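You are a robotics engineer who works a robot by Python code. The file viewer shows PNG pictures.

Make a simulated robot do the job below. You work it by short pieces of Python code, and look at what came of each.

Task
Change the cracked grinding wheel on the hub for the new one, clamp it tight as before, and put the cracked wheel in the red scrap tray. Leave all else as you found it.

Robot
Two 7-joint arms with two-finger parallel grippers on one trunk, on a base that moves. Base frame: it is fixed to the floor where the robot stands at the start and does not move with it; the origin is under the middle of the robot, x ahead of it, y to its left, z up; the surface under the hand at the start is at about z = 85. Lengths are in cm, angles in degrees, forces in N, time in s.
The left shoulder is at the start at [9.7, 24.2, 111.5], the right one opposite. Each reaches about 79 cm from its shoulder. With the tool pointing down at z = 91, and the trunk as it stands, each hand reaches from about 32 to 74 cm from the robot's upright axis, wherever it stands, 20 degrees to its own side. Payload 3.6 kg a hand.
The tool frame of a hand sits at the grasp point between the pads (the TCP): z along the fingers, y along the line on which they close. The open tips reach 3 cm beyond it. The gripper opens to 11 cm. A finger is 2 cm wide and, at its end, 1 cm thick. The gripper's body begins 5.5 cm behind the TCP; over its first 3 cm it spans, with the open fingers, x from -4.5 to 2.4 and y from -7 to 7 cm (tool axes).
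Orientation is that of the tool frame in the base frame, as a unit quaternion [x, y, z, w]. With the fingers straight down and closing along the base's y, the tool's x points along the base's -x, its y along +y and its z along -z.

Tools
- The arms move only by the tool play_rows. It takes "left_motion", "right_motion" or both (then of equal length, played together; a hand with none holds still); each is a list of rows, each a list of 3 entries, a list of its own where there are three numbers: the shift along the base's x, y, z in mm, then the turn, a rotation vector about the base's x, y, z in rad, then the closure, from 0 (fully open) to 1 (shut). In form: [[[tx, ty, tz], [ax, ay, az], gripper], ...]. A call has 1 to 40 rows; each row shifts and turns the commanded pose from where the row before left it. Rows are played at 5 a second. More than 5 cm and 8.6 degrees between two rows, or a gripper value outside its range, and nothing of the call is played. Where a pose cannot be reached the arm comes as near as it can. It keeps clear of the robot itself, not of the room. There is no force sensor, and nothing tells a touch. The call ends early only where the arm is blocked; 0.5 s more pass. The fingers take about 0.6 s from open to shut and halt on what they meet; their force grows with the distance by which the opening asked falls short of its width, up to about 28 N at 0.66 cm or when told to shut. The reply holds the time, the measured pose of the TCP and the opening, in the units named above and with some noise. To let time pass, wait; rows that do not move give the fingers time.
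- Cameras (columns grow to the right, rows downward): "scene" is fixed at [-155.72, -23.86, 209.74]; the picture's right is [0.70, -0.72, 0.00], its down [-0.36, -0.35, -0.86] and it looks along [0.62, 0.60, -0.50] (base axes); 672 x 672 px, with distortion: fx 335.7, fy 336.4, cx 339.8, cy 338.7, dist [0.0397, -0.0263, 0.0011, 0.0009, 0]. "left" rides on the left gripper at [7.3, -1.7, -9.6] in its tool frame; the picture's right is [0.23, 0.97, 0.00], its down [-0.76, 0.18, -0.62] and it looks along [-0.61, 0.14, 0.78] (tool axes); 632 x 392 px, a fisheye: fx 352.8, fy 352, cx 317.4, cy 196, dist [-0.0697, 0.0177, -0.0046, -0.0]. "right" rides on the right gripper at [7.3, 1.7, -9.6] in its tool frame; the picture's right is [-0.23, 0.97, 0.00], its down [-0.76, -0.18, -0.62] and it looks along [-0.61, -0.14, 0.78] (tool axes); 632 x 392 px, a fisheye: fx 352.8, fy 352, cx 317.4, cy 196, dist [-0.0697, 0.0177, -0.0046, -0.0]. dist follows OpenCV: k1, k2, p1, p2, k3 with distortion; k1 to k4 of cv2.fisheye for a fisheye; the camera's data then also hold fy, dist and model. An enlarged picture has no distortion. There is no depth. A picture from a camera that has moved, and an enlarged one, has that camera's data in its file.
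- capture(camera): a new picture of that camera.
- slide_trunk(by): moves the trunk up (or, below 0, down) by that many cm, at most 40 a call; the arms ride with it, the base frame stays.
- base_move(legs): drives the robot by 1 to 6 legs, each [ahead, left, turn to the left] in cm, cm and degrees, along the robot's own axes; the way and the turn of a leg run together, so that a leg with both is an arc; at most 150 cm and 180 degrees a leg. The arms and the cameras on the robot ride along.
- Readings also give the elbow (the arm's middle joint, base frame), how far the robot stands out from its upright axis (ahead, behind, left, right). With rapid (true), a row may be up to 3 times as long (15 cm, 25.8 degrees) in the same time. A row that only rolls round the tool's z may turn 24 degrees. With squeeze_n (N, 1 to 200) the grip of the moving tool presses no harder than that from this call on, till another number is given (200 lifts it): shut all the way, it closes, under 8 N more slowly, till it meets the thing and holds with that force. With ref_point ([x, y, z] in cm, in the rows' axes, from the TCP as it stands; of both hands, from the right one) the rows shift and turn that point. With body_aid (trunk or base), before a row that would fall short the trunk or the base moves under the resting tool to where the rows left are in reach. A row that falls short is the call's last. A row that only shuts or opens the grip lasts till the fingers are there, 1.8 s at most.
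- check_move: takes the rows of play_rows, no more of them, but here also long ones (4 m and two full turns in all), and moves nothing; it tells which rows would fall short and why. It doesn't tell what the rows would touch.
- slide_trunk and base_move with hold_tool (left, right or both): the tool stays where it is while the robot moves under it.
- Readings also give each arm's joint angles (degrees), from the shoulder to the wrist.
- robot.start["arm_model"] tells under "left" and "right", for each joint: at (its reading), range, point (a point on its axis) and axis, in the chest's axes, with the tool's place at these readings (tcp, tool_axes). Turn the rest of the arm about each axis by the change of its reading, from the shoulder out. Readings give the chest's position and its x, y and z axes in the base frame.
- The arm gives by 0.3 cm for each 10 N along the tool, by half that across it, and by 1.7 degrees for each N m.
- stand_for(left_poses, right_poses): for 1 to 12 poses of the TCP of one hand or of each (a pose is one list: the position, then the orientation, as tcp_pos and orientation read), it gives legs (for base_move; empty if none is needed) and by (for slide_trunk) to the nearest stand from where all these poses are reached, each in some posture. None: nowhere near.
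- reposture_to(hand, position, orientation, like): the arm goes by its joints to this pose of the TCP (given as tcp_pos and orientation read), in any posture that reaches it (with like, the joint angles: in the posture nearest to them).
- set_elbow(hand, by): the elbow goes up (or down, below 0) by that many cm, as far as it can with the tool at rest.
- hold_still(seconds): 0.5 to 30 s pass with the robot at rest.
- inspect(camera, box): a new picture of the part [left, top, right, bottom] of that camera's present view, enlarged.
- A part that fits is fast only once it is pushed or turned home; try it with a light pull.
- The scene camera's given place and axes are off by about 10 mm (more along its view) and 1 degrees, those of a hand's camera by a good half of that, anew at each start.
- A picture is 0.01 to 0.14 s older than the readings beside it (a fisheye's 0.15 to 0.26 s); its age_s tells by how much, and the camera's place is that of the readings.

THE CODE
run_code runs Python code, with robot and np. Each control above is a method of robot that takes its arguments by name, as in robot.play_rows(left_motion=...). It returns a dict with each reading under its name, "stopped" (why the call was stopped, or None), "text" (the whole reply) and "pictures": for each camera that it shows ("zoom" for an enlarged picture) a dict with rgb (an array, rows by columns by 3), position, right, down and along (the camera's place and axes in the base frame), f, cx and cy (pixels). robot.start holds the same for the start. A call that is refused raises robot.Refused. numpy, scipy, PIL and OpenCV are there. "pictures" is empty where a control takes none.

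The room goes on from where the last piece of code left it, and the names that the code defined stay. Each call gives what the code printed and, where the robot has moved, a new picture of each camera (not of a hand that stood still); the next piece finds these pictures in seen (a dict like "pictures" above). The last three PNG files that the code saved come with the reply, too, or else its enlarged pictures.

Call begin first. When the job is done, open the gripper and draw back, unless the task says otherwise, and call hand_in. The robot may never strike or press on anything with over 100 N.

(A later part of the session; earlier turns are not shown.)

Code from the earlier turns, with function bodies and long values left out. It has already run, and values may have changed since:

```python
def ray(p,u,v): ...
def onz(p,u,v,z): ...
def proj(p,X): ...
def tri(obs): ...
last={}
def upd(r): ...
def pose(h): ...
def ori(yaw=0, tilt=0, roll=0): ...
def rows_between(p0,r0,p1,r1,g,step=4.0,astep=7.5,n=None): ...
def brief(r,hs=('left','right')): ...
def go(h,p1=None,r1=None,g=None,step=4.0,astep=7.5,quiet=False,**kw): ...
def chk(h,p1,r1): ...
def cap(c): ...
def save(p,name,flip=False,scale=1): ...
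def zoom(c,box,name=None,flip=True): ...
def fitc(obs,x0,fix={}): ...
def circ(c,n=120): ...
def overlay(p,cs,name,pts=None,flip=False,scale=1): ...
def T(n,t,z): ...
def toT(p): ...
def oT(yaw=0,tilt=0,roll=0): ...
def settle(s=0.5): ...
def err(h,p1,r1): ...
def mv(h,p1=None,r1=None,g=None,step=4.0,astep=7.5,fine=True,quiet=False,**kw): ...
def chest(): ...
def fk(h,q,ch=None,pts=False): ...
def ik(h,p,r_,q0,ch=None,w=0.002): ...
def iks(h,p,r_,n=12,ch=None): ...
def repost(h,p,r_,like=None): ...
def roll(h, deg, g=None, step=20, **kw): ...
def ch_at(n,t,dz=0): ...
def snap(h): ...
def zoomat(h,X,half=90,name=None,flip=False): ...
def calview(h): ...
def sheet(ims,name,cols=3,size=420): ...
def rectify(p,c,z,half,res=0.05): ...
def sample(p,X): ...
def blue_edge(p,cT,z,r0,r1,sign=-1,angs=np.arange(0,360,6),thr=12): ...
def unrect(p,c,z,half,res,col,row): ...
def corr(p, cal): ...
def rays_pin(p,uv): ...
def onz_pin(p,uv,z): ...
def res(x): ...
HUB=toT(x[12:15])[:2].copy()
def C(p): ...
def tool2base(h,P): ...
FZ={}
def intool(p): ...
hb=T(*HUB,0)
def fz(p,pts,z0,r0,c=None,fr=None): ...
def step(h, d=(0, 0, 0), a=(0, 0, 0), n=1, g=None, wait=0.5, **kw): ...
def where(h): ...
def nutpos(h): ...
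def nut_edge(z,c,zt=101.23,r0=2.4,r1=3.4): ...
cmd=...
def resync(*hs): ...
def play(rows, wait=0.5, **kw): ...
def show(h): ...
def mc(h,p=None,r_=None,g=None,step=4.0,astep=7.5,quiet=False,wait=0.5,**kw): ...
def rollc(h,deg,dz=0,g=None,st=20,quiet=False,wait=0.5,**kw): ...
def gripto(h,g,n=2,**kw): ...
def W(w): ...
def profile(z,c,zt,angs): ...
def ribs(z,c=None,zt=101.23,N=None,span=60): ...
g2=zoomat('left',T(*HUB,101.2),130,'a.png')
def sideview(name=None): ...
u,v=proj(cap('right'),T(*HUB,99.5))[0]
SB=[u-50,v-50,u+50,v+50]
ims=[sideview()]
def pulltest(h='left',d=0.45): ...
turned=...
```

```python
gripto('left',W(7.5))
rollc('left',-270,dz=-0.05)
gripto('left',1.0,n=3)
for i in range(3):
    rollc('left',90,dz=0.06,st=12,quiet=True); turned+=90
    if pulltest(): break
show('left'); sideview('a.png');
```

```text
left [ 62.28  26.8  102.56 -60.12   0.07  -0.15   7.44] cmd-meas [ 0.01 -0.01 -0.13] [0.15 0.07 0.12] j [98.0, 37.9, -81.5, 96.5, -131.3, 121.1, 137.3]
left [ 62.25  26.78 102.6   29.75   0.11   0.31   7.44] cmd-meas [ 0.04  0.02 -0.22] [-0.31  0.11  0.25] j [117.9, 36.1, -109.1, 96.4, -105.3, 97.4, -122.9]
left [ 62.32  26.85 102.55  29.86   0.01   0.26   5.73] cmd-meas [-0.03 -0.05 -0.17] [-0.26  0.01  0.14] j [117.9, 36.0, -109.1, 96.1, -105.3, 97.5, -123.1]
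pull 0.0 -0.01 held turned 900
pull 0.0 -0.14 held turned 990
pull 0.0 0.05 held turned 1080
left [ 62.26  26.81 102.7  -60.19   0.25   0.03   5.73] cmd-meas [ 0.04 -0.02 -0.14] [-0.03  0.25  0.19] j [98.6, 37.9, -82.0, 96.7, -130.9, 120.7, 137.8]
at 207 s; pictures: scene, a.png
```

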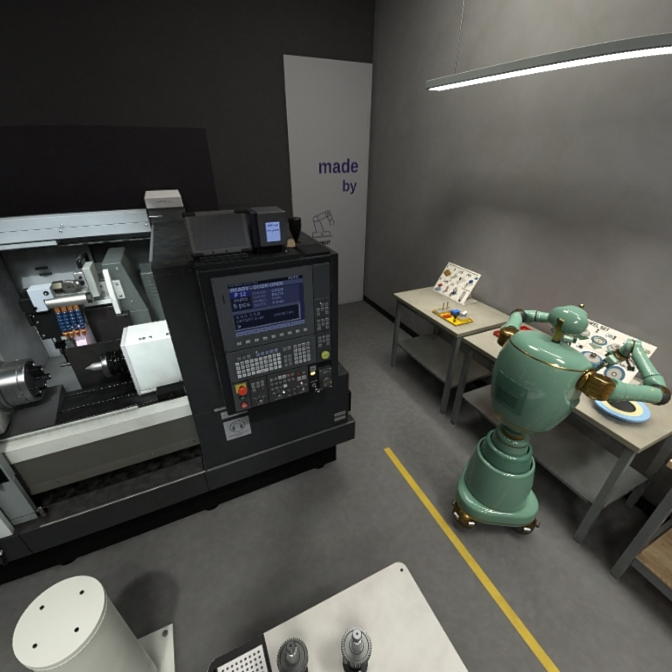

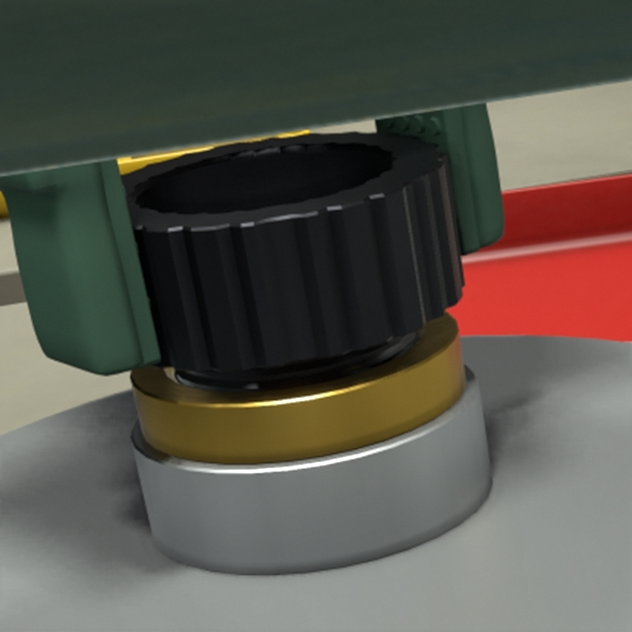

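```python
gripto('left',W(7.5))
rollc('left',-270,dz=-0.0)
gripto('left',1.0,n=3)
for i in range(3):
    rollc('left',90,dz=0.06,st=12,quiet=True); turned+=90
    if pulltest(): break
show('left'); sideview('a.png');
```

```text
left [ 62.26  26.86 102.81 -60.19   0.25   0.03   7.44] cmd-meas [ 0.03 -0.06 -0.25] [-0.03  0.25  0.19] j [98.7, 38.0, -82.1, 96.7, -130.9, 120.7, 137.7]
left [ 62.27  26.65 102.79  29.97   0.01   0.26   7.44] cmd-meas [ 0.02  0.14 -0.23] [-0.26  0.01  0.02] j [118.2, 36.1, -109.2, 96.3, -105.1, 97.6, -122.9]
left [ 62.21  26.69 102.7   30.09  -0.15   0.31   5.76] cmd-meas [ 0.08  0.11 -0.14] [-0.31 -0.15 -0.09] j [118.2, 36.0, -109.2, 96.2, -105.1, 97.6, -122.9]
pull 0.0 0.1 held turned 1170
pull 0.0 0.1 held turned 1260
pull 0.01 0.07 held turned 1350
left [ 62.33  26.93 102.89 -60.12   0.11  -0.04   5.77] cmd-meas [-0.04 -0.13 -0.15] [0.04 0.11 0.12] j [99.2, 37.8, -82.6, 96.3, -130.3, 120.7, 137.6]
at 227 s; pictures: scene, a.png
```

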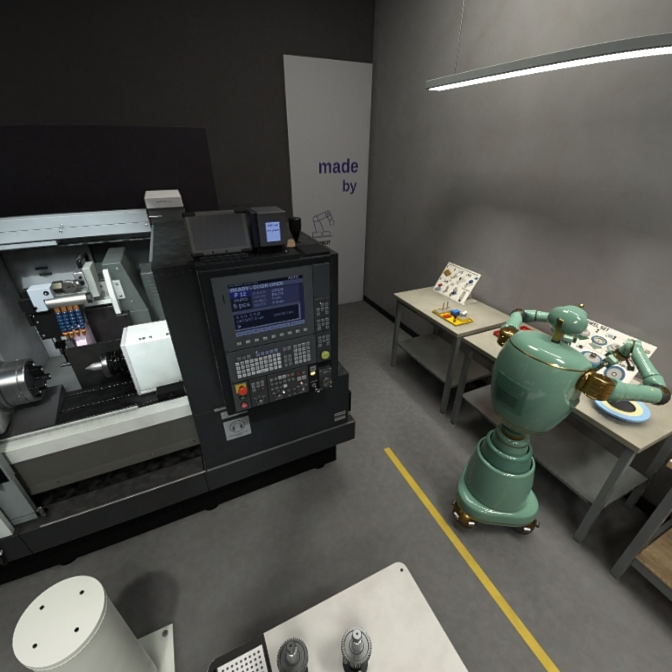

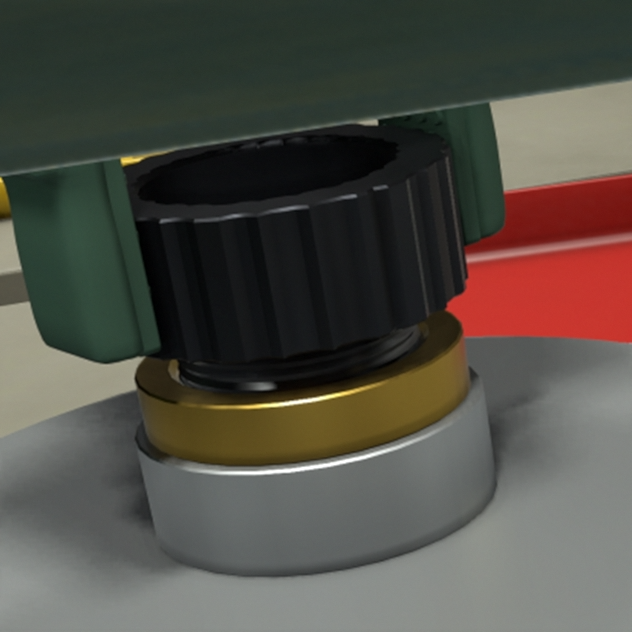

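```python
gripto('left',W(7.5))
rollc('left',-270,dz=-0.1)
gripto('left',1.0,n=3)
for i in range(3):
    rollc('left',90,dz=0.05,st=12,quiet=True); turned+=90
    if pulltest(): break
show('left'); sideview('a.png');
```

```text
left [ 62.22  26.76 103.02 -60.12  -0.07   0.15   7.46] cmd-meas [ 0.07  0.04 -0.28] [-0.15 -0.07  0.12] j [99.3, 37.7, -82.5, 96.4, -130.2, 120.8, 137.7]
left [ 62.26  26.92 102.76  29.63  -0.04   0.36   7.46] cmd-meas [ 0.03 -0.13 -0.12] [-0.36 -0.04  0.37] j [118.4, 36.1, -109.3, 96.3, -105.0, 97.5, -123.3]
left [ 62.1   26.69 102.84  29.63   0.01   0.26   5.75] cmd-meas [ 0.19  0.1  -0.2 ] [-0.26  0.01  0.37] j [118.4, 36.0, -109.3, 96.3, -104.9, 97.6, -123.3]
pull 0.0 0.02 held turned 1440
pull 0.55 0.31 FREE turned 1530
left [  62.3    26.91  103.54 -150.25   -0.15    0.05    5.75] cmd-meas [-0.   -0.11 -0.35] [-0.05 -0.15  0.25] j [108.2, 38.0, -93.9, 96.1, -118.6, 111.1, 52.0]
at 242 s; pictures: scene, left, a.png
```

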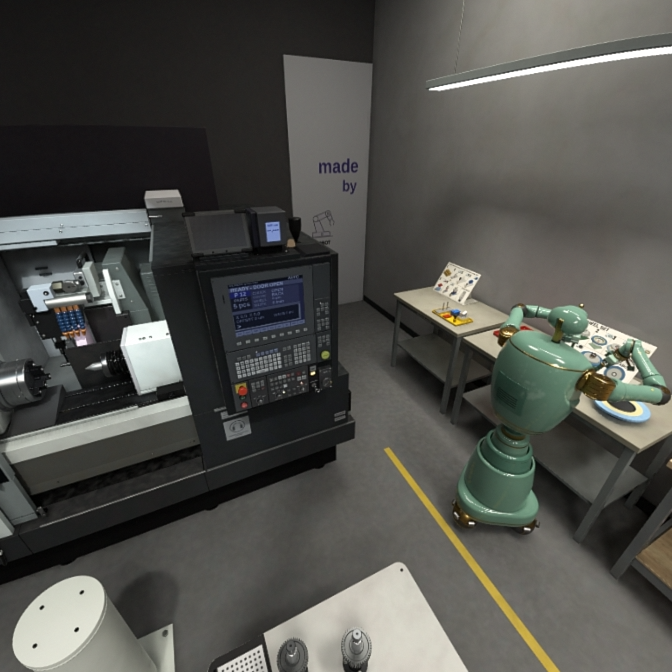

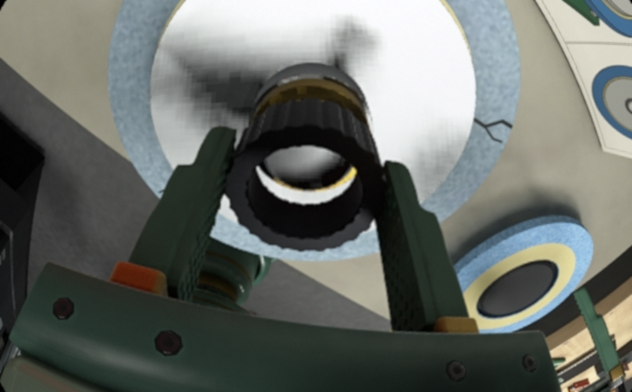

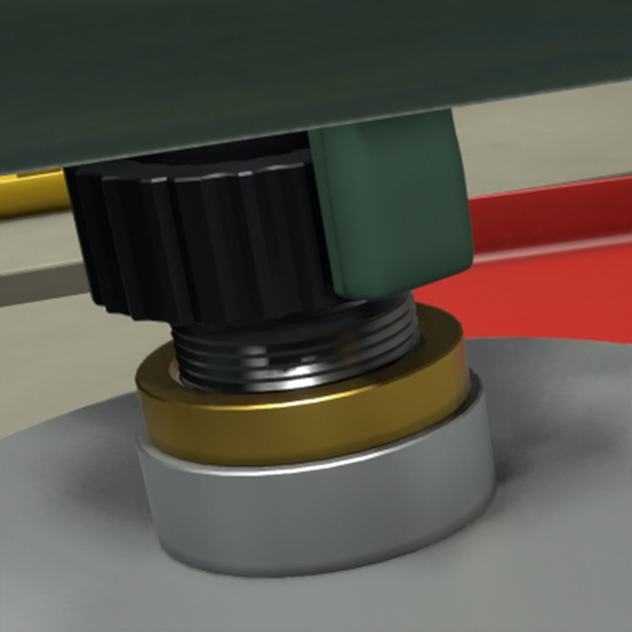

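```python
cmd['left'][0]=cmd['left'][0]+[0,0,0.2]
NUTREL=dict(tcpz=102.95,turn=(1440,1530))
mc('left',T(*HUB,106),step=1.5)
hubview=sideview('b.png')
mc('left',T(56,44,108),oT(-150,0))
mc('left',T(50,52,108),oT(-60,0))
pA=snap('left')
mc('left',T(52,54,106),oT(-135,0))
pB=snap('left')
sheet([pA,pB],'a.png',2,632)
```

```text
left [  62.4    26.84  106.25 -150.25   -0.15    0.05    5.75] cmd-meas [-0.11 -0.04 -0.25] [-0.05 -0.15  0.25] j [111.7, 37.4, -93.8, 94.6, -117.3, 114.2, 49.6]
left [  56.06   43.86  107.99 -150.25    0.05   -0.1     5.75] cmd-meas [-0.06  0.14  0.01] [0.1  0.05 0.25] j [120.2, 67.0, -98.9, 107.8, -120.0, 120.6, 29.8]
left [ 49.86  52.1  108.05 -60.6   -0.19  -0.18   5.75] cmd-meas [ 0.14 -0.1  -0.05] [ 0.18 -0.18  0.6 ] j [116.1, 84.0, -90.3, 113.3, -129.9, 132.3, 101.7]
left [  52.04   54.2   106.22 -135.3    -0.03   -0.16    5.75] cmd-meas [-0.04 -0.2  -0.22] [ 0.16 -0.03  0.3 ] j [113.9, 82.8, -92.5, 107.3, -128.9, 126.3, 25.5]
at 253 s; pictures: scene, left, b.png, a.png
```

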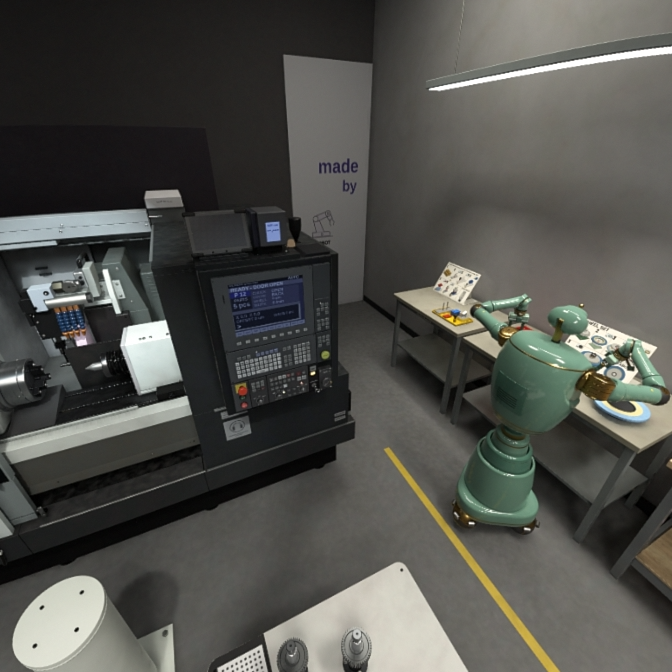

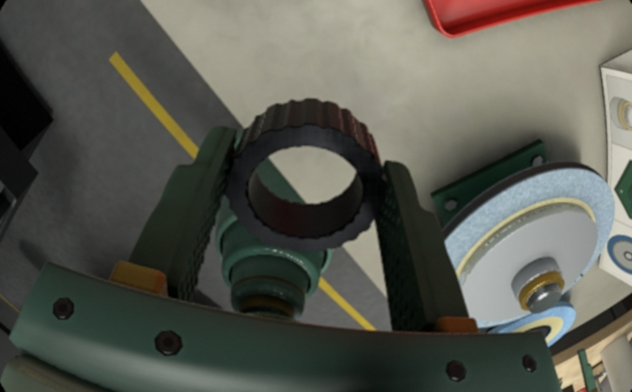

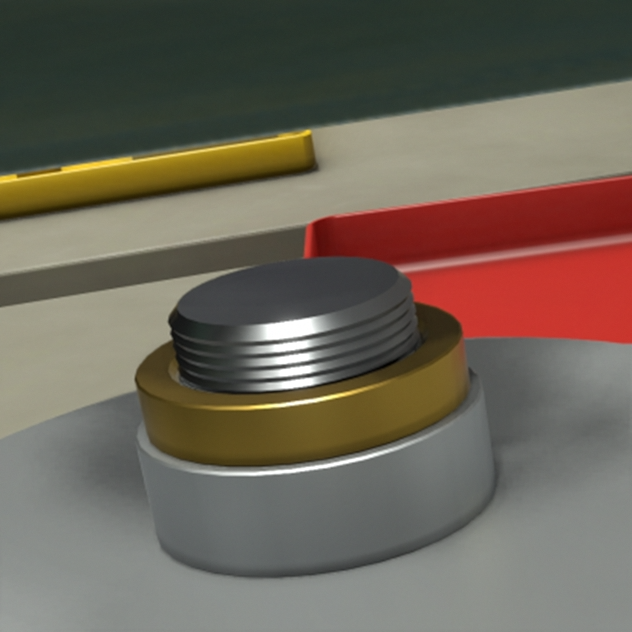

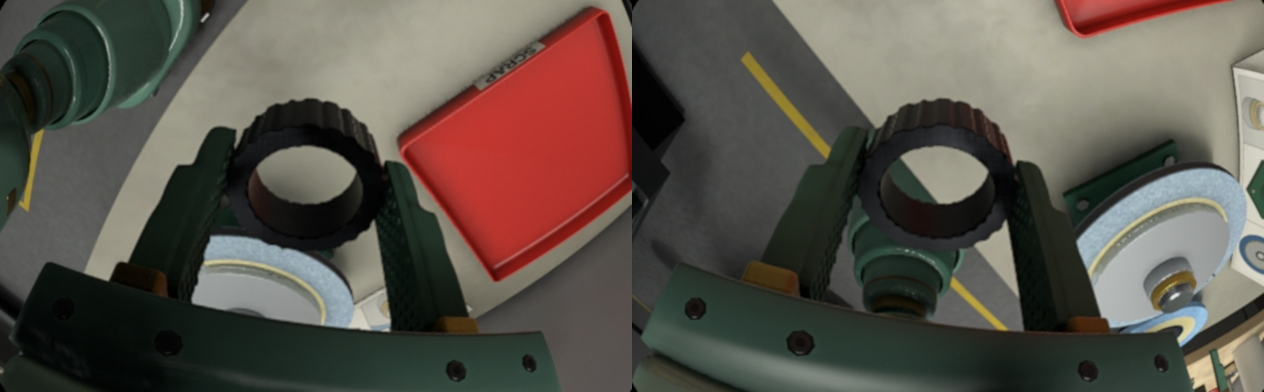

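```python
for zz in (84.5,85,85.5):
    print(zz,[np.round(toT(onz(C(pA),*uv,zz))[:2],2) for uv in[(247,0),(160,127),(87,272)]],[np.round(toT(onz(C(pB),*uv,zz))[:2],2) for uv in [(142,0),(240,122)]], np.round(toT(onz(C(FZ['left',-1]),167,200,zz))[:2],2), np.round(toT(onz(C(FZ['right',1]),249,300,zz))[:2],2))
for zz in (87,87.5,88):
    print(zz,[np.round(toT(onz(C(pA),*uv,zz))[:2],1) for uv in[(398,140),(604,8),(494,282)]],np.round(toT(onz(C(pB),441,38,zz))[:2],1))
mc('left',T(52,58,110),oT(-10,0))
pC=snap('left')
mc('left',T(60,60,110),oT(-30,-10))
pD=snap('left')
sheet([pC,pD],'a.png',2,632)
```

```text
84.5 [array([42.19, 51.38]), array([42.8 , 34.28]), array([43.  , -3.66])] [array([42.13, 67.92]), array([42.1 , 51.71])] [42.09 33.84] [42.22  8.17]
85 [array([42.23, 51.48]), array([42.84, 34.65]), array([43.03, -2.71])] [array([42.36, 67.8 ]), array([42.33, 51.86])] [42.31 33.95] [42.39  7.88]
85.5 [array([42.27, 51.58]), array([42.87, 35.01]), array([43.06, -1.77])] [array([42.59, 67.67]), array([42.57, 52.  ])] [42.52 34.05] [42.55  7.59]
87 [array([62. , 51.1]), array([66.1, 80.7]), array([93.4, 46.8])] [62.3 50.3]
87.5 [array([61.8, 51.2]), array([65.8, 80.3]), array([92.6, 47. ])] [62.2 50.5]
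88 [array([61.5, 51.3]), array([65.4, 79.9]), array([91.8, 47.2])] [62.1 50.7]
left [ 52.07  58.07 110.05 -10.67   0.12  -0.1    5.75] cmd-meas [-0.07 -0.07 -0.05] [0.1  0.12 0.67] j [107.9, 82.7, -79.7, 99.3, -139.3, 139.8, 133.4]
left [ 59.77  60.33 110.12 -30.22  -8.63   5.06   5.75] cmd-meas [ 0.23 -0.33 -0.12] [-0.06 -0.04  0.22] j [118.2, 63.3, -100.6, 71.1, -141.7, 139.7, 102.8]
at 260 s; pictures: scene, left, a.png
```

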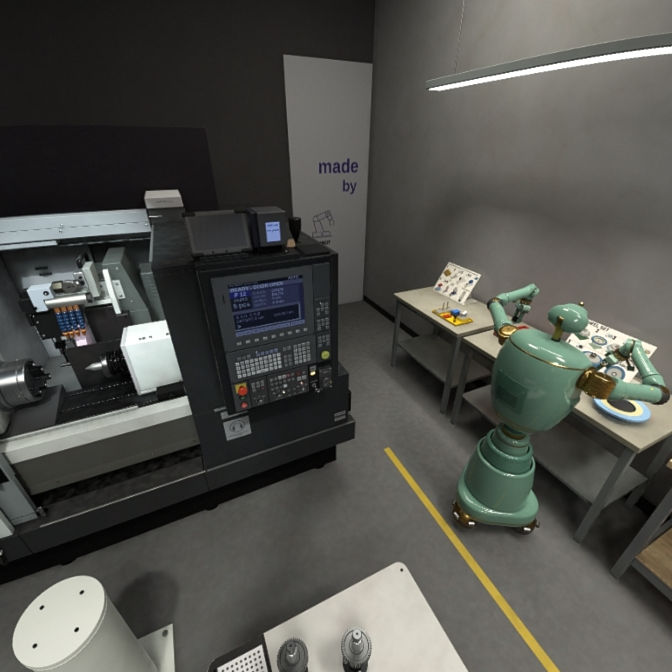

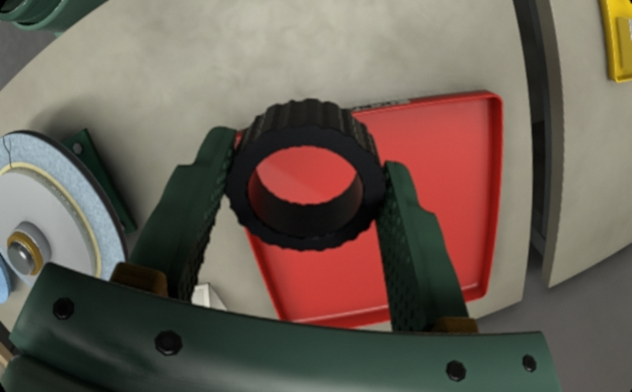

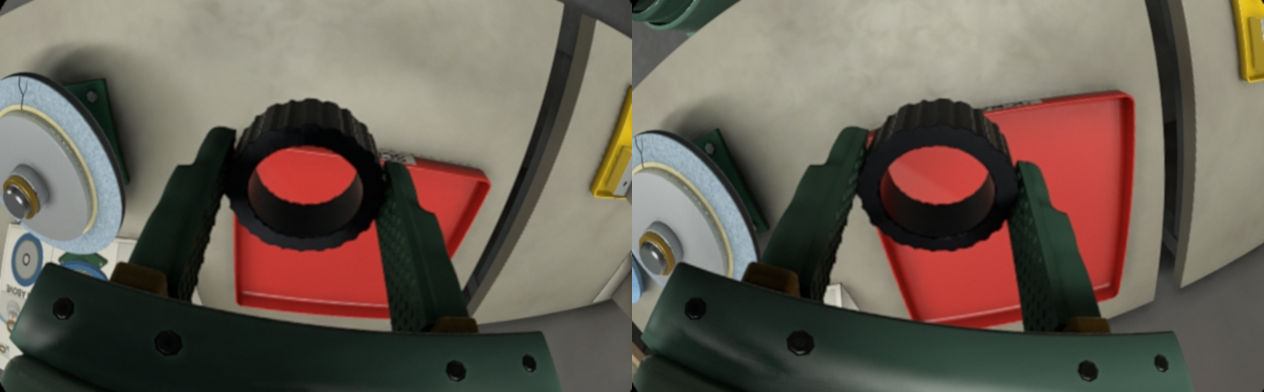

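```python
def zz_(h): return (where(h)[2]+fk(h,last[h+'_joint angles'])[0][2])/2
def touchdown(h,zend,st=0.15,lim=0.22):
    base=zz_(h)-cmd[h][0][2]; log=[]
    while cmd[h][0][2]>zend:
        mc(h,cmd[h][0]-[0,0,st],quiet=True); d=zz_(h)-cmd[h][0][2]-base; log.append((round(cmd[h][0][2],2),round(zz_(h),2),round(d,2)))
        if d>lim: break
    print([tuple(map(float,l)) for l in log]); return d>lim
NUTP=(50,47)
mc('left',T(*NUTP,104),oT(-90,0))
mc('left',T(*NUTP,91),step=3)
mc('left',T(*NUTP,88.8),step=1)
touchdown('left',87.3)
```

```text
left [ 50.1   46.99 104.18 -90.3    0.12  -0.22   5.75] cmd-meas [-0.1   0.01 -0.18] [0.22 0.12 0.3 ] j [110.5, 80.6, -93.1, 120.1, -123.9, 118.5, 89.8]
left [ 49.99  46.92  91.07 -90.3    0.12  -0.22   5.75] cmd-meas [ 0.01  0.08 -0.07] [0.22 0.12 0.3 ] j [92.0, 79.8, -98.4, 119.2, -125.8, 92.4, 102.9]
left [ 50.22  46.99  89.08 -90.3    0.12  -0.22   5.75] cmd-meas [-0.22  0.01 -0.28] [0.22 0.12 0.3 ] j [89.1, 78.7, -99.1, 117.6, -126.3, 88.5, 104.5]
[(88.65, 88.87, -0.05), (88.5, 88.74, -0.03), (88.35, 88.5, -0.11), (88.2, 88.43, -0.03), (88.05, 88.26, -0.05), (87.9, 88.19, 0.03), (87.75, 88.15, 0.14), (87.6, 88.15, 0.29)]
at 275 s; pictures: scene, left
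```

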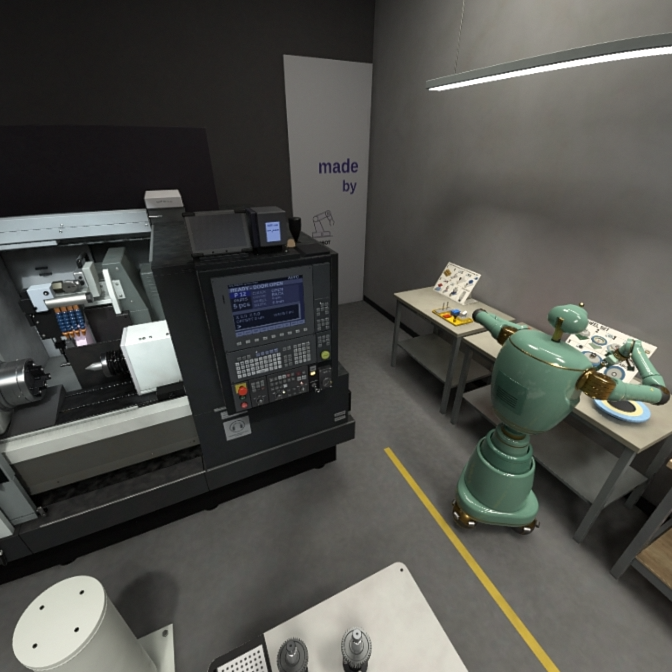

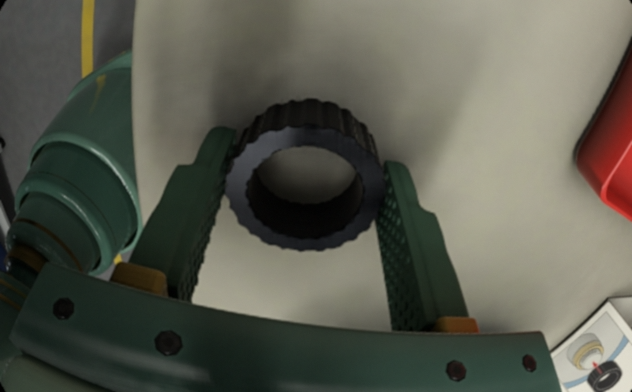

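```python
mc('left',T(*NUTP,87.92),quiet=True)
gripto('left',W(7.5))
cmd['left'][0]=cmd['left'][0]+[0,0,0.15]
mc('left',T(*NUTP,94),step=2)
nutview=snap('left')
mc('left',T(*NUTP,106))
mc('left',T(*HUB,106),oT(-90,0))
mc('left',T(*HUB,101.3),step=1.5)
sideview('b.png'); save(nutview,'a.png')
```

```text
left [ 50.07  47.18  88.2  -90.48   0.09  -0.07   7.43] cmd-meas [-0.07 -0.18 -0.28] [0.07 0.09 0.48] j [87.7, 78.3, -99.3, 117.0, -126.8, 86.9, 105.2]
left [ 49.87  47.2   94.03 -90.48   0.09  -0.07   7.43] cmd-meas [ 0.13 -0.2  -0.03] [0.07 0.09 0.48] j [93.7, 80.9, -94.7, 120.5, -125.7, 98.4, 99.9]
left [ 49.7   47.03 106.05 -90.48   0.09  -0.07   7.43] cmd-meas [ 0.3  -0.03 -0.05] [0.07 0.09 0.48] j [106.7, 80.6, -85.3, 120.1, -126.0, 124.6, 86.7]
left [ 62.18  26.42 105.95 -90.39   0.19  -0.13   7.43] cmd-meas [0.11 0.37 0.05] [0.13 0.19 0.39] j [104.0, 37.3, -85.2, 95.3, -126.1, 120.3, 107.4]
left [ 62.1   26.7  101.36 -90.39   0.16   0.03   7.43] cmd-meas [ 0.2   0.1  -0.06] [-0.03  0.16  0.39] j [99.2, 38.2, -85.4, 97.0, -128.0, 116.0, 110.1]
at 285 s; pictures: scene, left, b.png, a.png
```

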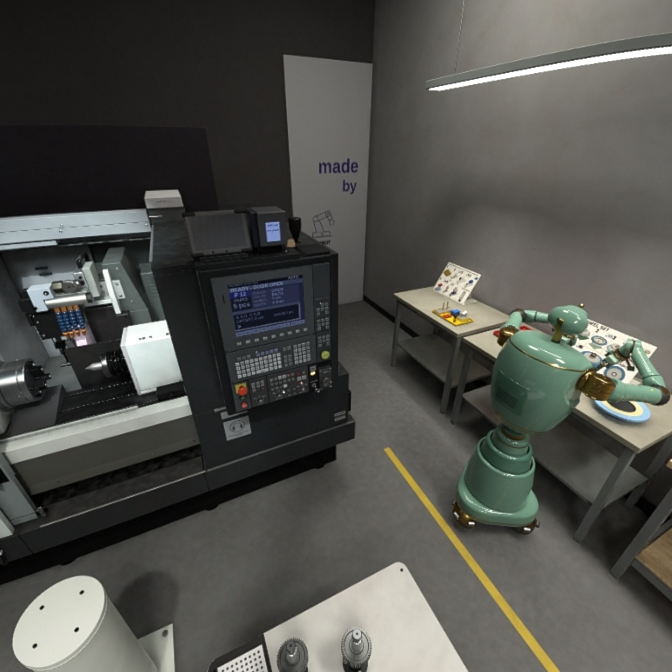

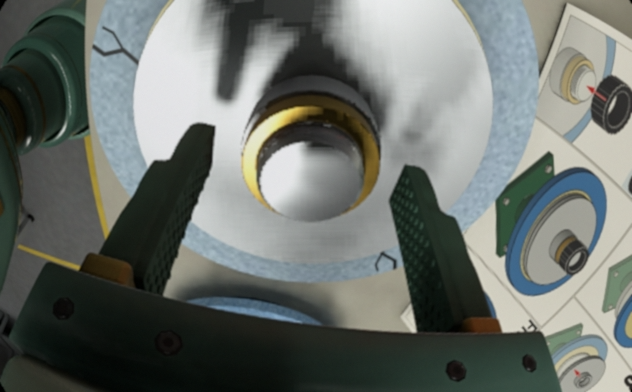

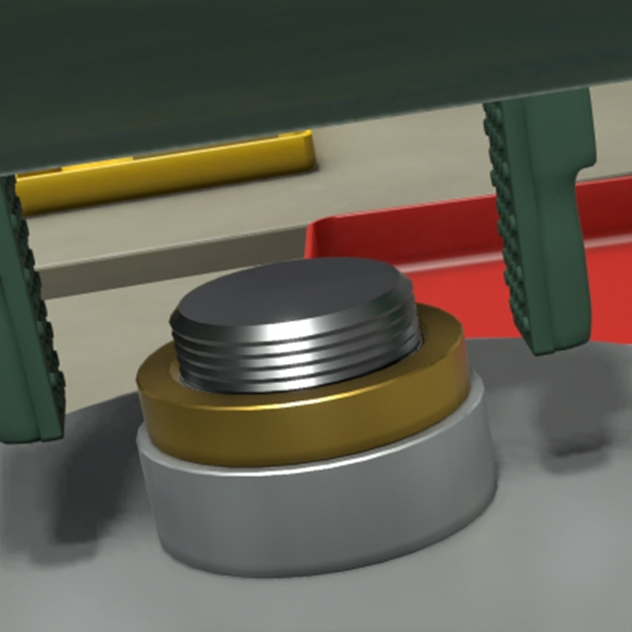

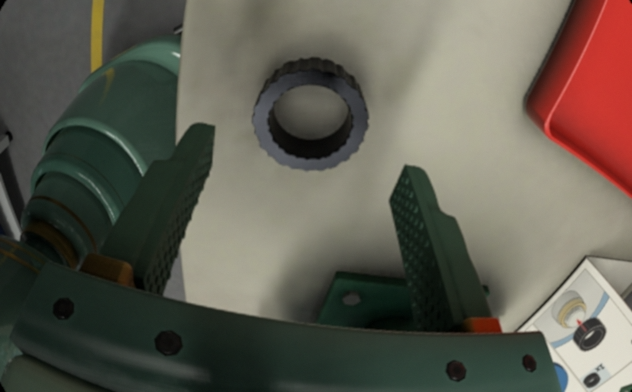

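```python
cmd['left'][0]=cmd['left'][0]-T(0.15,0.12,0)
mc('left',T(*HUB,101.3),oT(-89.8,0))
gripto('left',W(5.8),n=2)
gripto('left',1.0,n=3)
RINGPOSE=where('left'); ringgrip=zoomat('left',T(*HUB,99),110,'a.png')
mc('left',T(*HUB,102.3),step=0.3)
sideview('b.png')
mc('left',T(*HUB,105),step=1)
```

```text
left [ 62.46  26.92 101.51 -90.39   0.16   0.03   7.43] cmd-meas [-0.17 -0.12 -0.21] [-0.03  0.16  0.59] j [99.4, 38.3, -85.5, 96.4, -127.9, 116.1, 109.5]
left [ 62.46  26.89 101.5  -90.39   0.09  -0.07   5.75] cmd-meas [-0.17 -0.1  -0.2 ] [0.06 0.09 0.59] j [99.4, 38.3, -85.5, 96.4, -127.9, 116.1, 109.5]
left [ 62.41  26.92 101.49 -90.39   0.25  -0.45   5.28] cmd-meas [-0.12 -0.12 -0.19] [0.45 0.25 0.59] j [99.2, 38.4, -85.3, 96.5, -127.8, 115.9, 109.6]
left [ 62.34  26.96 102.39 -90.39   0.25  -0.45   5.28] cmd-meas [-0.05 -0.17 -0.09] [0.45 0.25 0.59] j [100.3, 38.4, -85.2, 96.4, -127.4, 116.8, 109.0]
left [ 62.45  26.89 105.09 -90.39   0.34  -0.52   5.28] cmd-meas [-0.16 -0.09 -0.09] [0.51 0.34 0.59] j [103.7, 37.9, -85.1, 95.5, -126.3, 119.7, 107.3]
at 292 s; pictures: scene, left, a.png, b.png
```

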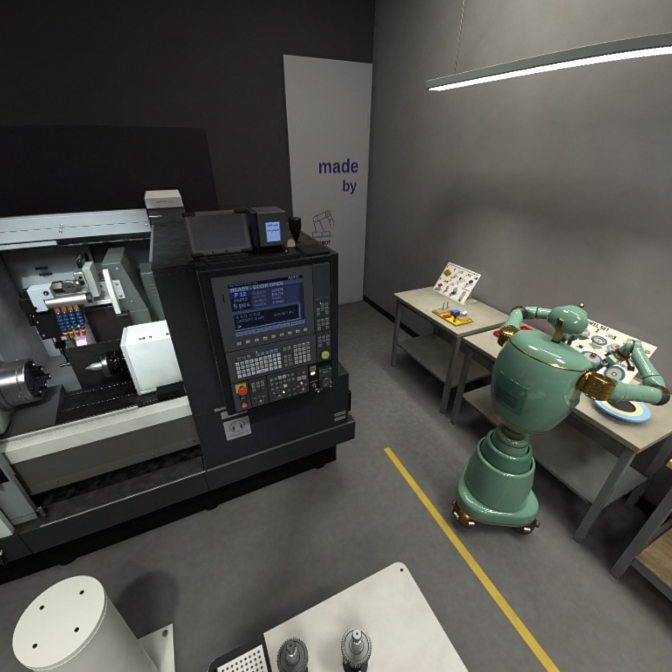

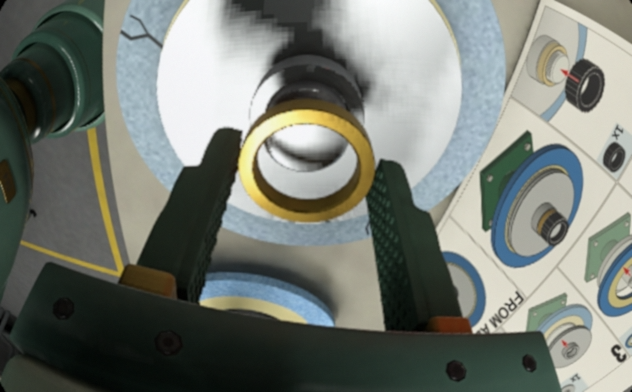

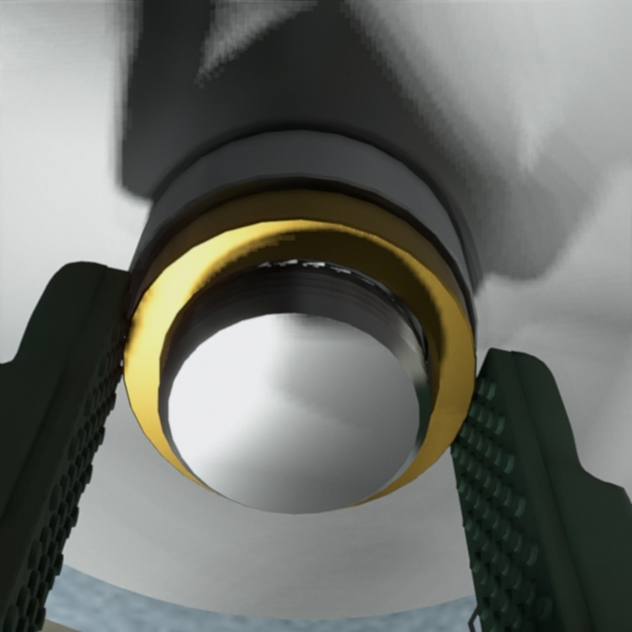

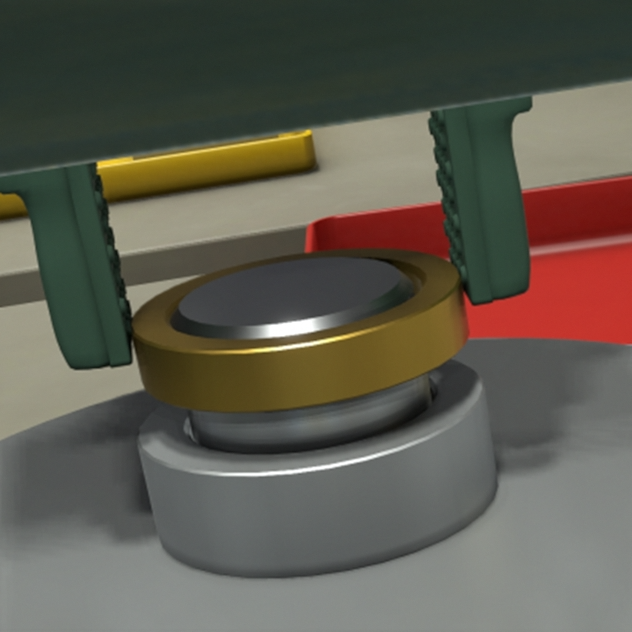

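```python
RINGP=(50,55)
mc('left',T(*RINGP,105),step=2.5)
mc('left',T(*RINGP,91),step=2.5)
mc('left',T(*RINGP,88.9),step=1)
touchdown('left',87.9,st=0.12,lim=0.15)
```

```text
left [ 50.44  55.13 104.83 -90.39  -0.04  -0.25   5.28] cmd-meas [-0.44 -0.13  0.17] [ 0.25 -0.04  0.59] j [107.7, 86.6, -87.6, 109.8, -129.3, 124.9, 69.9]
left [ 50.34  54.97  91.13 -90.39  -0.04  -0.25   5.28] cmd-meas [-0.34  0.03 -0.13] [ 0.25 -0.04  0.59] j [90.4, 86.0, -95.1, 109.5, -122.6, 92.3, 86.6]
left [ 50.29  55.14  88.79 -90.39  -0.04  -0.25   5.28] cmd-meas [-0.29 -0.14  0.11] [ 0.25 -0.04  0.59] j [87.6, 85.3, -96.3, 108.4, -122.0, 87.6, 88.4]
[(88.78, 88.84, 0.12), (88.66, 88.83, 0.24)]
at 301 s; pictures: scene, left
```

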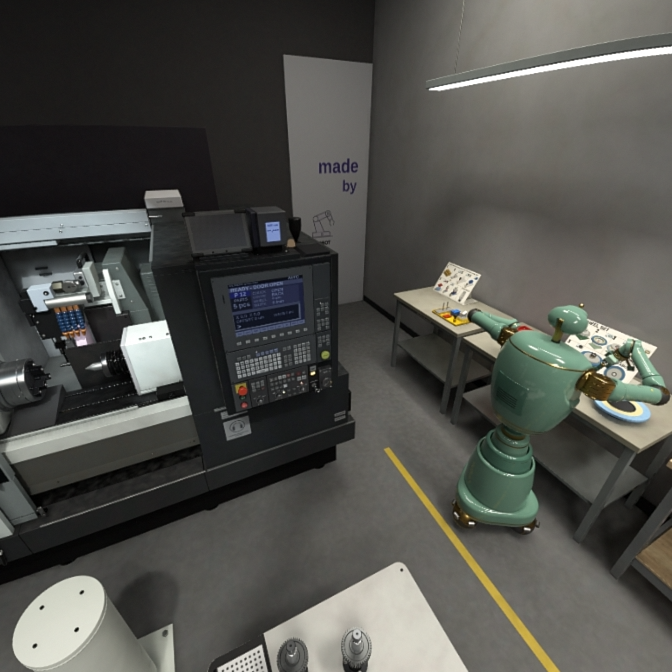

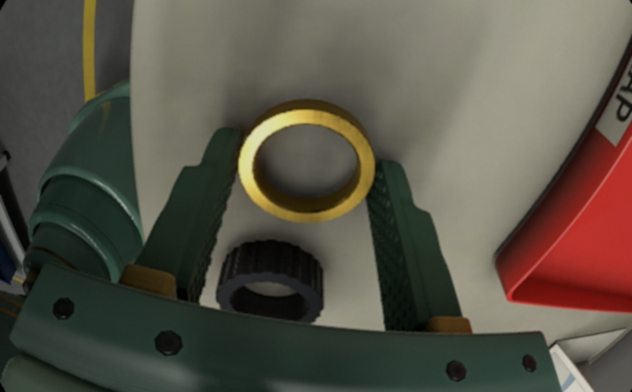

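```python
for i in range(3):
    mc('left',cmd['left'][0]-[0,0,0.12],quiet=True); print(cmd['left'][0][2],where('left'),fk('left',last['left_joint angles'])[0][2])
z=zoomat('left',tool2base('left',[0,0,2.5]),110,'a.png')
```

```text
88.53999999999999 [ 50.29  55.06  88.56 -90.39  -0.04  -0.25   5.28] 88.62487991540345
88.41999999999999 [ 50.21  55.18  88.68 -90.29  -0.04  -0.25   5.28] 88.60008698635475
88.29999999999998 [ 50.17  55.16  88.68 -90.3    0.03  -0.16   5.28] 88.6124101058516
at 304 s; pictures: scene, a.png
```

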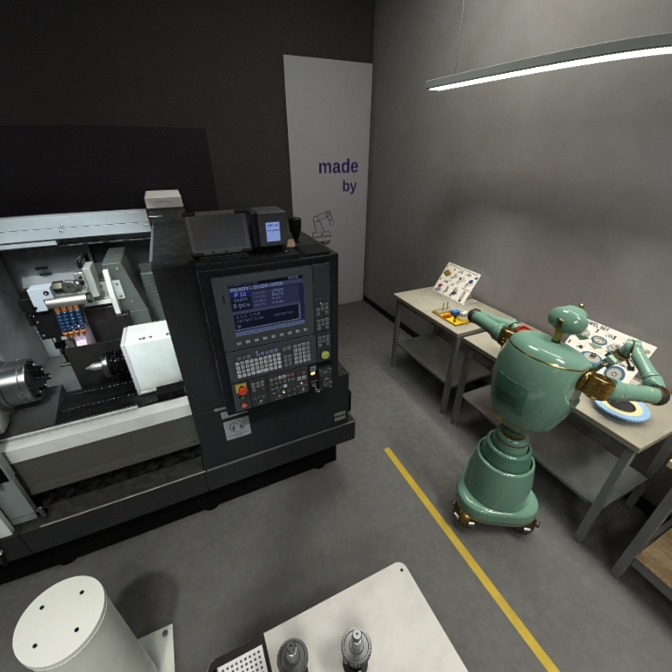

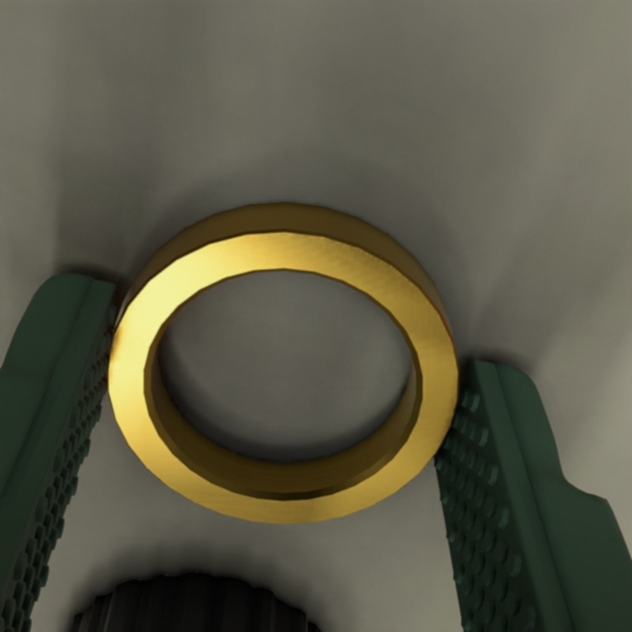

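```python
mc('left',T(*RINGP,88.55),quiet=True)
gripto('left',W(7.5))
mc('left',T(*RINGP,94),step=2)
ringview=snap('left'); save(ringview,'a.png')
mc('left',T(*RINGP,106))
mc('left',T(*HUB,106),oT(-90,0))
mc('left',T(*HUB,102),step=1.5)
z=zoomat('left',T(*HUB,98.5),110,'c.png')
overlay(C(z),[[*hb[:2],98.1,2.85],[*hb[:2],100.0,1.8],[*hb[:2],96.2,2.92]],'c.png')
mc('left',T(*HUB,99.25),step=1)
sideview('b.png')
```

```text
left [ 50.12  55.02  88.72 -90.29  -0.04  -0.25   7.51] cmd-meas [-0.12 -0.02 -0.17] [ 0.25 -0.04  0.5 ] j [87.2, 85.3, -96.2, 108.4, -122.1, 87.3, 88.7]
left [ 50.19  54.83  93.98 -90.23  -0.07  -0.09   7.51] cmd-meas [-0.19  0.17  0.02] [ 0.09 -0.06  0.43] j [91.7, 87.3, -91.1, 111.2, -123.5, 99.0, 83.8]
left [ 50.19  55.11 105.92 -90.39   0.19  -0.13   7.51] cmd-meas [-0.19 -0.11  0.08] [0.13 0.19 0.59] j [101.8, 86.8, -79.4, 110.1, -131.0, 128.3, 68.0]
left [ 62.36  26.8  106.18 -90.39   0.19  -0.13   7.51] cmd-meas [-0.07 -0.   -0.18] [0.13 0.19 0.39] j [100.2, 37.2, -78.7, 95.2, -133.1, 127.3, 103.1]
left [ 62.46  26.8  101.99 -90.39   0.19  -0.13   7.51] cmd-meas [-0.17 -0.    0.01] [0.13 0.19 0.39] j [94.8, 37.4, -78.7, 96.0, -134.8, 122.8, 105.6]
left [ 62.52  26.88  99.26 -90.39   0.03  -0.16   7.51] cmd-meas [-0.23 -0.09 -0.01] [0.16 0.03 0.39] j [91.3, 37.5, -78.8, 96.0, -136.0, 119.6, 106.9]
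at 316 s; pictures: scene, left, a.png, c.png, b.png
```

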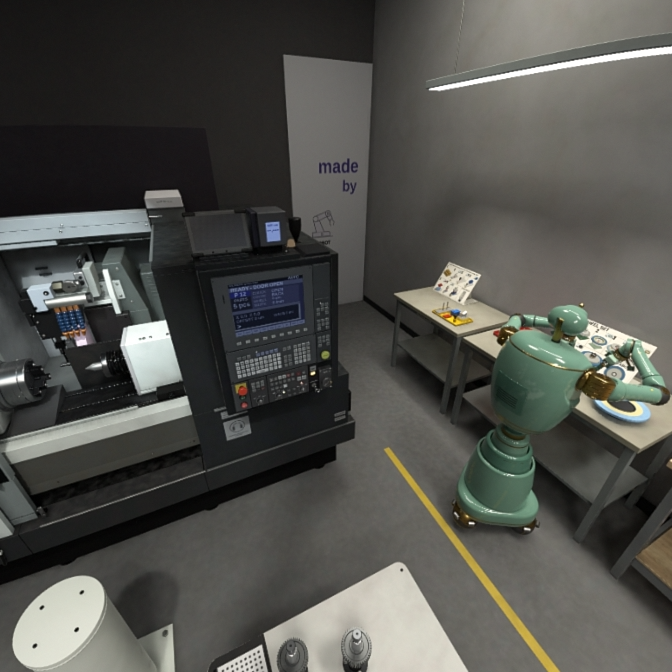

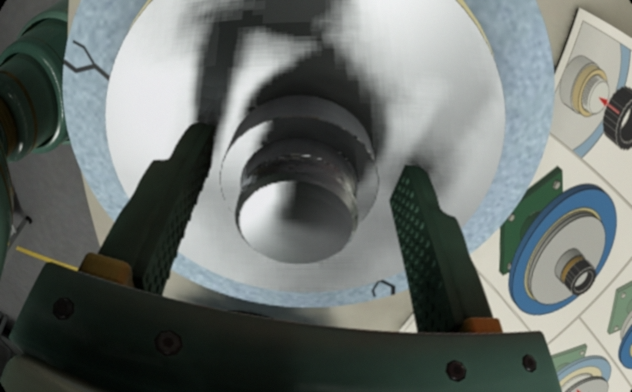

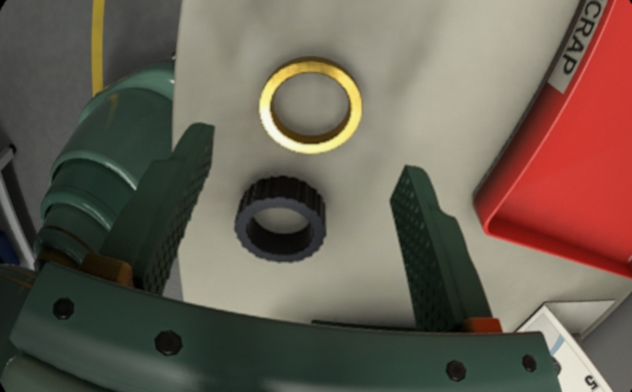

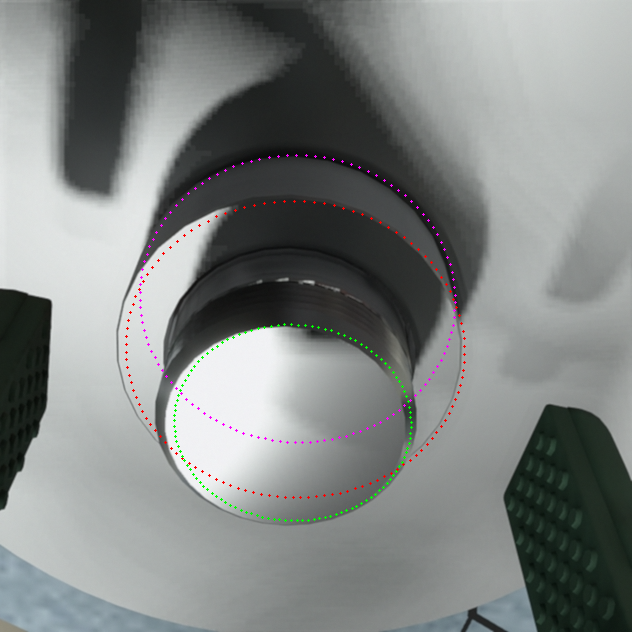

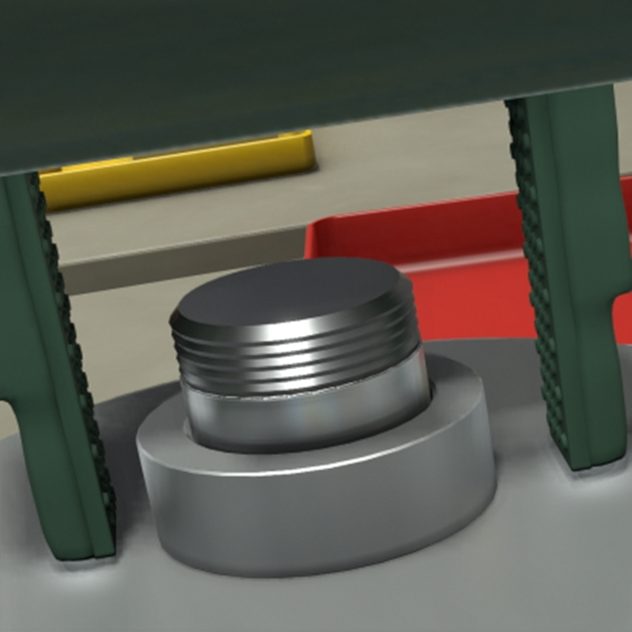

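```python
cmd['left'][0]=cmd['left'][0]+T(0.2,0.05,0)
mc('left',T(*HUB,99.25))
gripto('left',W(6.1),n=2)
gripto('left',1.0,n=3)
FLPOSE=where('left'); flgrip=zoomat('left',T(*HUB,98),130,'a.png')
mc('left',T(*HUB,100.5),step=0.25)
z=zoomat('right',T(*HUB,95),130,'b.png',True)
```

```text
left [ 62.38  26.8   99.26 -90.3    0.06  -0.32   7.51] cmd-meas [-0.09 -0.   -0.01] [0.32 0.06 0.3 ] j [91.2, 37.7, -78.8, 96.7, -136.0, 119.7, 107.3]
left [ 62.37  26.76  99.26 -90.3    0.06  -0.32   6.08] cmd-meas [-0.08  0.03 -0.01] [0.32 0.06 0.3 ] j [91.2, 37.7, -78.8, 96.6, -136.0, 119.7, 107.4]
left [ 62.39  26.78  99.26 -90.3    0.06  -0.32   5.77] cmd-meas [-0.09  0.02 -0.01] [0.32 0.06 0.3 ] j [91.2, 37.6, -78.8, 96.4, -136.0, 119.7, 107.2]
left [ 62.25  26.92 100.18 -90.29  -0.04  -0.25   5.77] cmd-meas [ 0.04 -0.12  0.32] [ 0.25 -0.04  0.3 ] j [92.5, 37.8, -78.7, 96.7, -135.5, 120.8, 106.9]
at 322 s; pictures: scene, left, a.png, b.png
```

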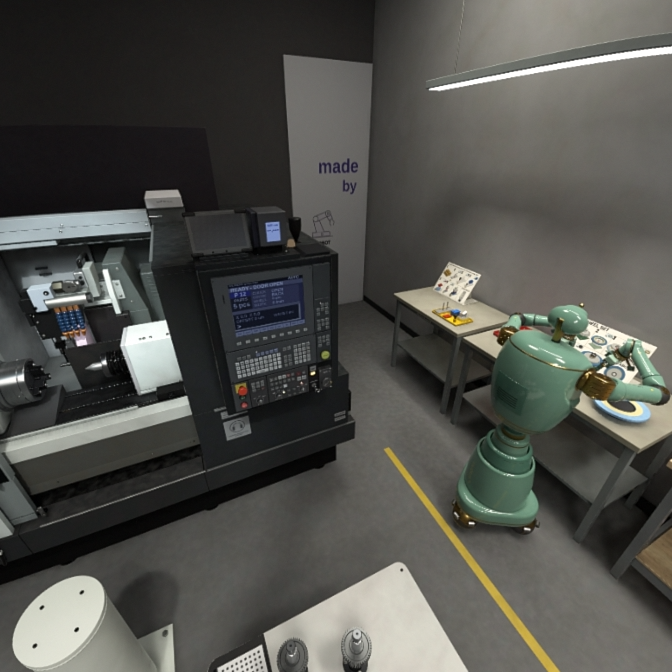

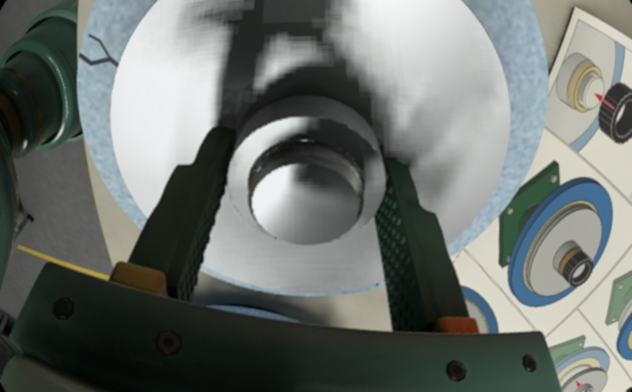

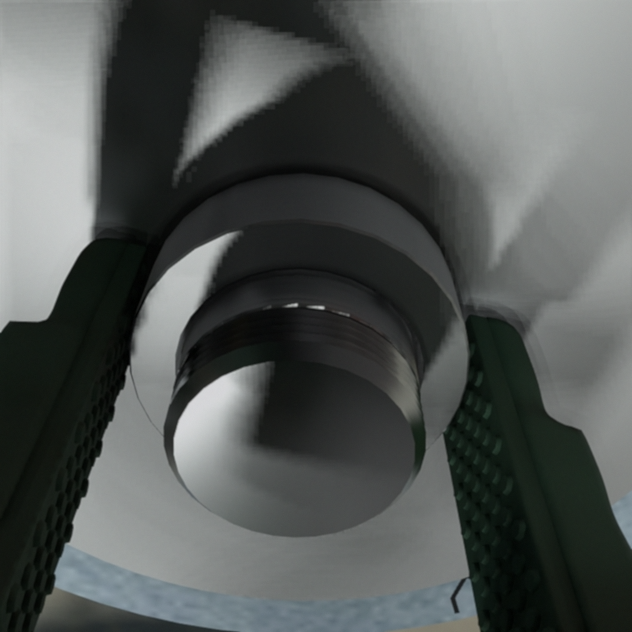

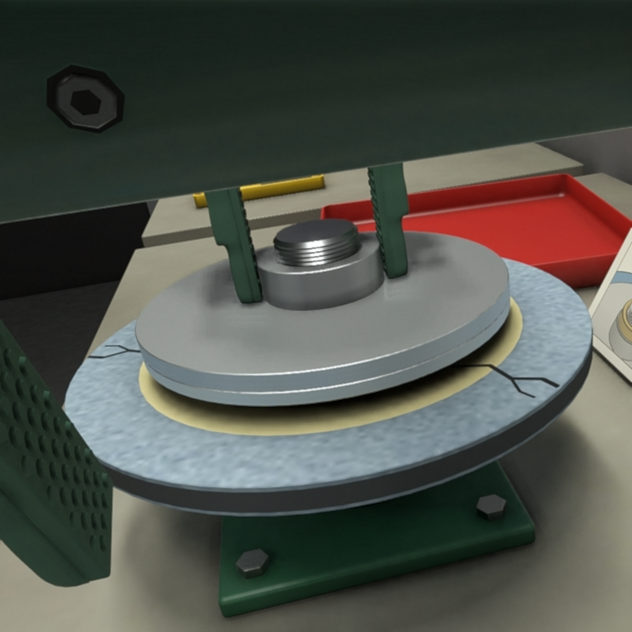

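```python
mc('left',T(*HUB,103),step=0.4)
mc('left',T(*HUB,108),step=0.6)
z=zoomat('right',T(*HUB,97),130,'b.png',True)
FLP=(53,69.5)
chk('left',T(*FLP,108),oT(-90,0))
mc('left',T(*FLP,108),step=2)
mc('left',T(*FLP,93),step=1.5)
```

```text
left [ 62.32  26.93 102.84 -90.29  -0.04  -0.25   5.77] cmd-meas [-0.03 -0.14  0.16] [ 0.25 -0.04  0.3 ] j [95.9, 37.7, -78.7, 96.1, -134.2, 123.6, 105.3]
left [ 62.42  26.81 108.04 -90.29  -0.04  -0.25   5.77] cmd-meas [-0.13 -0.02 -0.04] [ 0.25 -0.04  0.3 ] j [103.1, 36.7, -79.3, 93.9, -131.9, 129.1, 101.8]
every row is in reach
left [ 52.8   69.71 108.15 -90.29  -0.04  -0.25   5.77] cmd-meas [ 0.2  -0.21 -0.15] [ 0.25 -0.04  0.3 ] j [113.1, 82.1, -88.7, 75.3, -141.3, 133.6, 33.7]
left [ 53.01  69.52  93.21 -90.29  -0.04  -0.25   5.77] cmd-meas [-0.01 -0.02 -0.21] [ 0.25 -0.04  0.3 ] j [90.2, 83.4, -91.0, 77.3, -118.0, 96.5, 54.6]
at 335 s; pictures: scene, left, b.png
```

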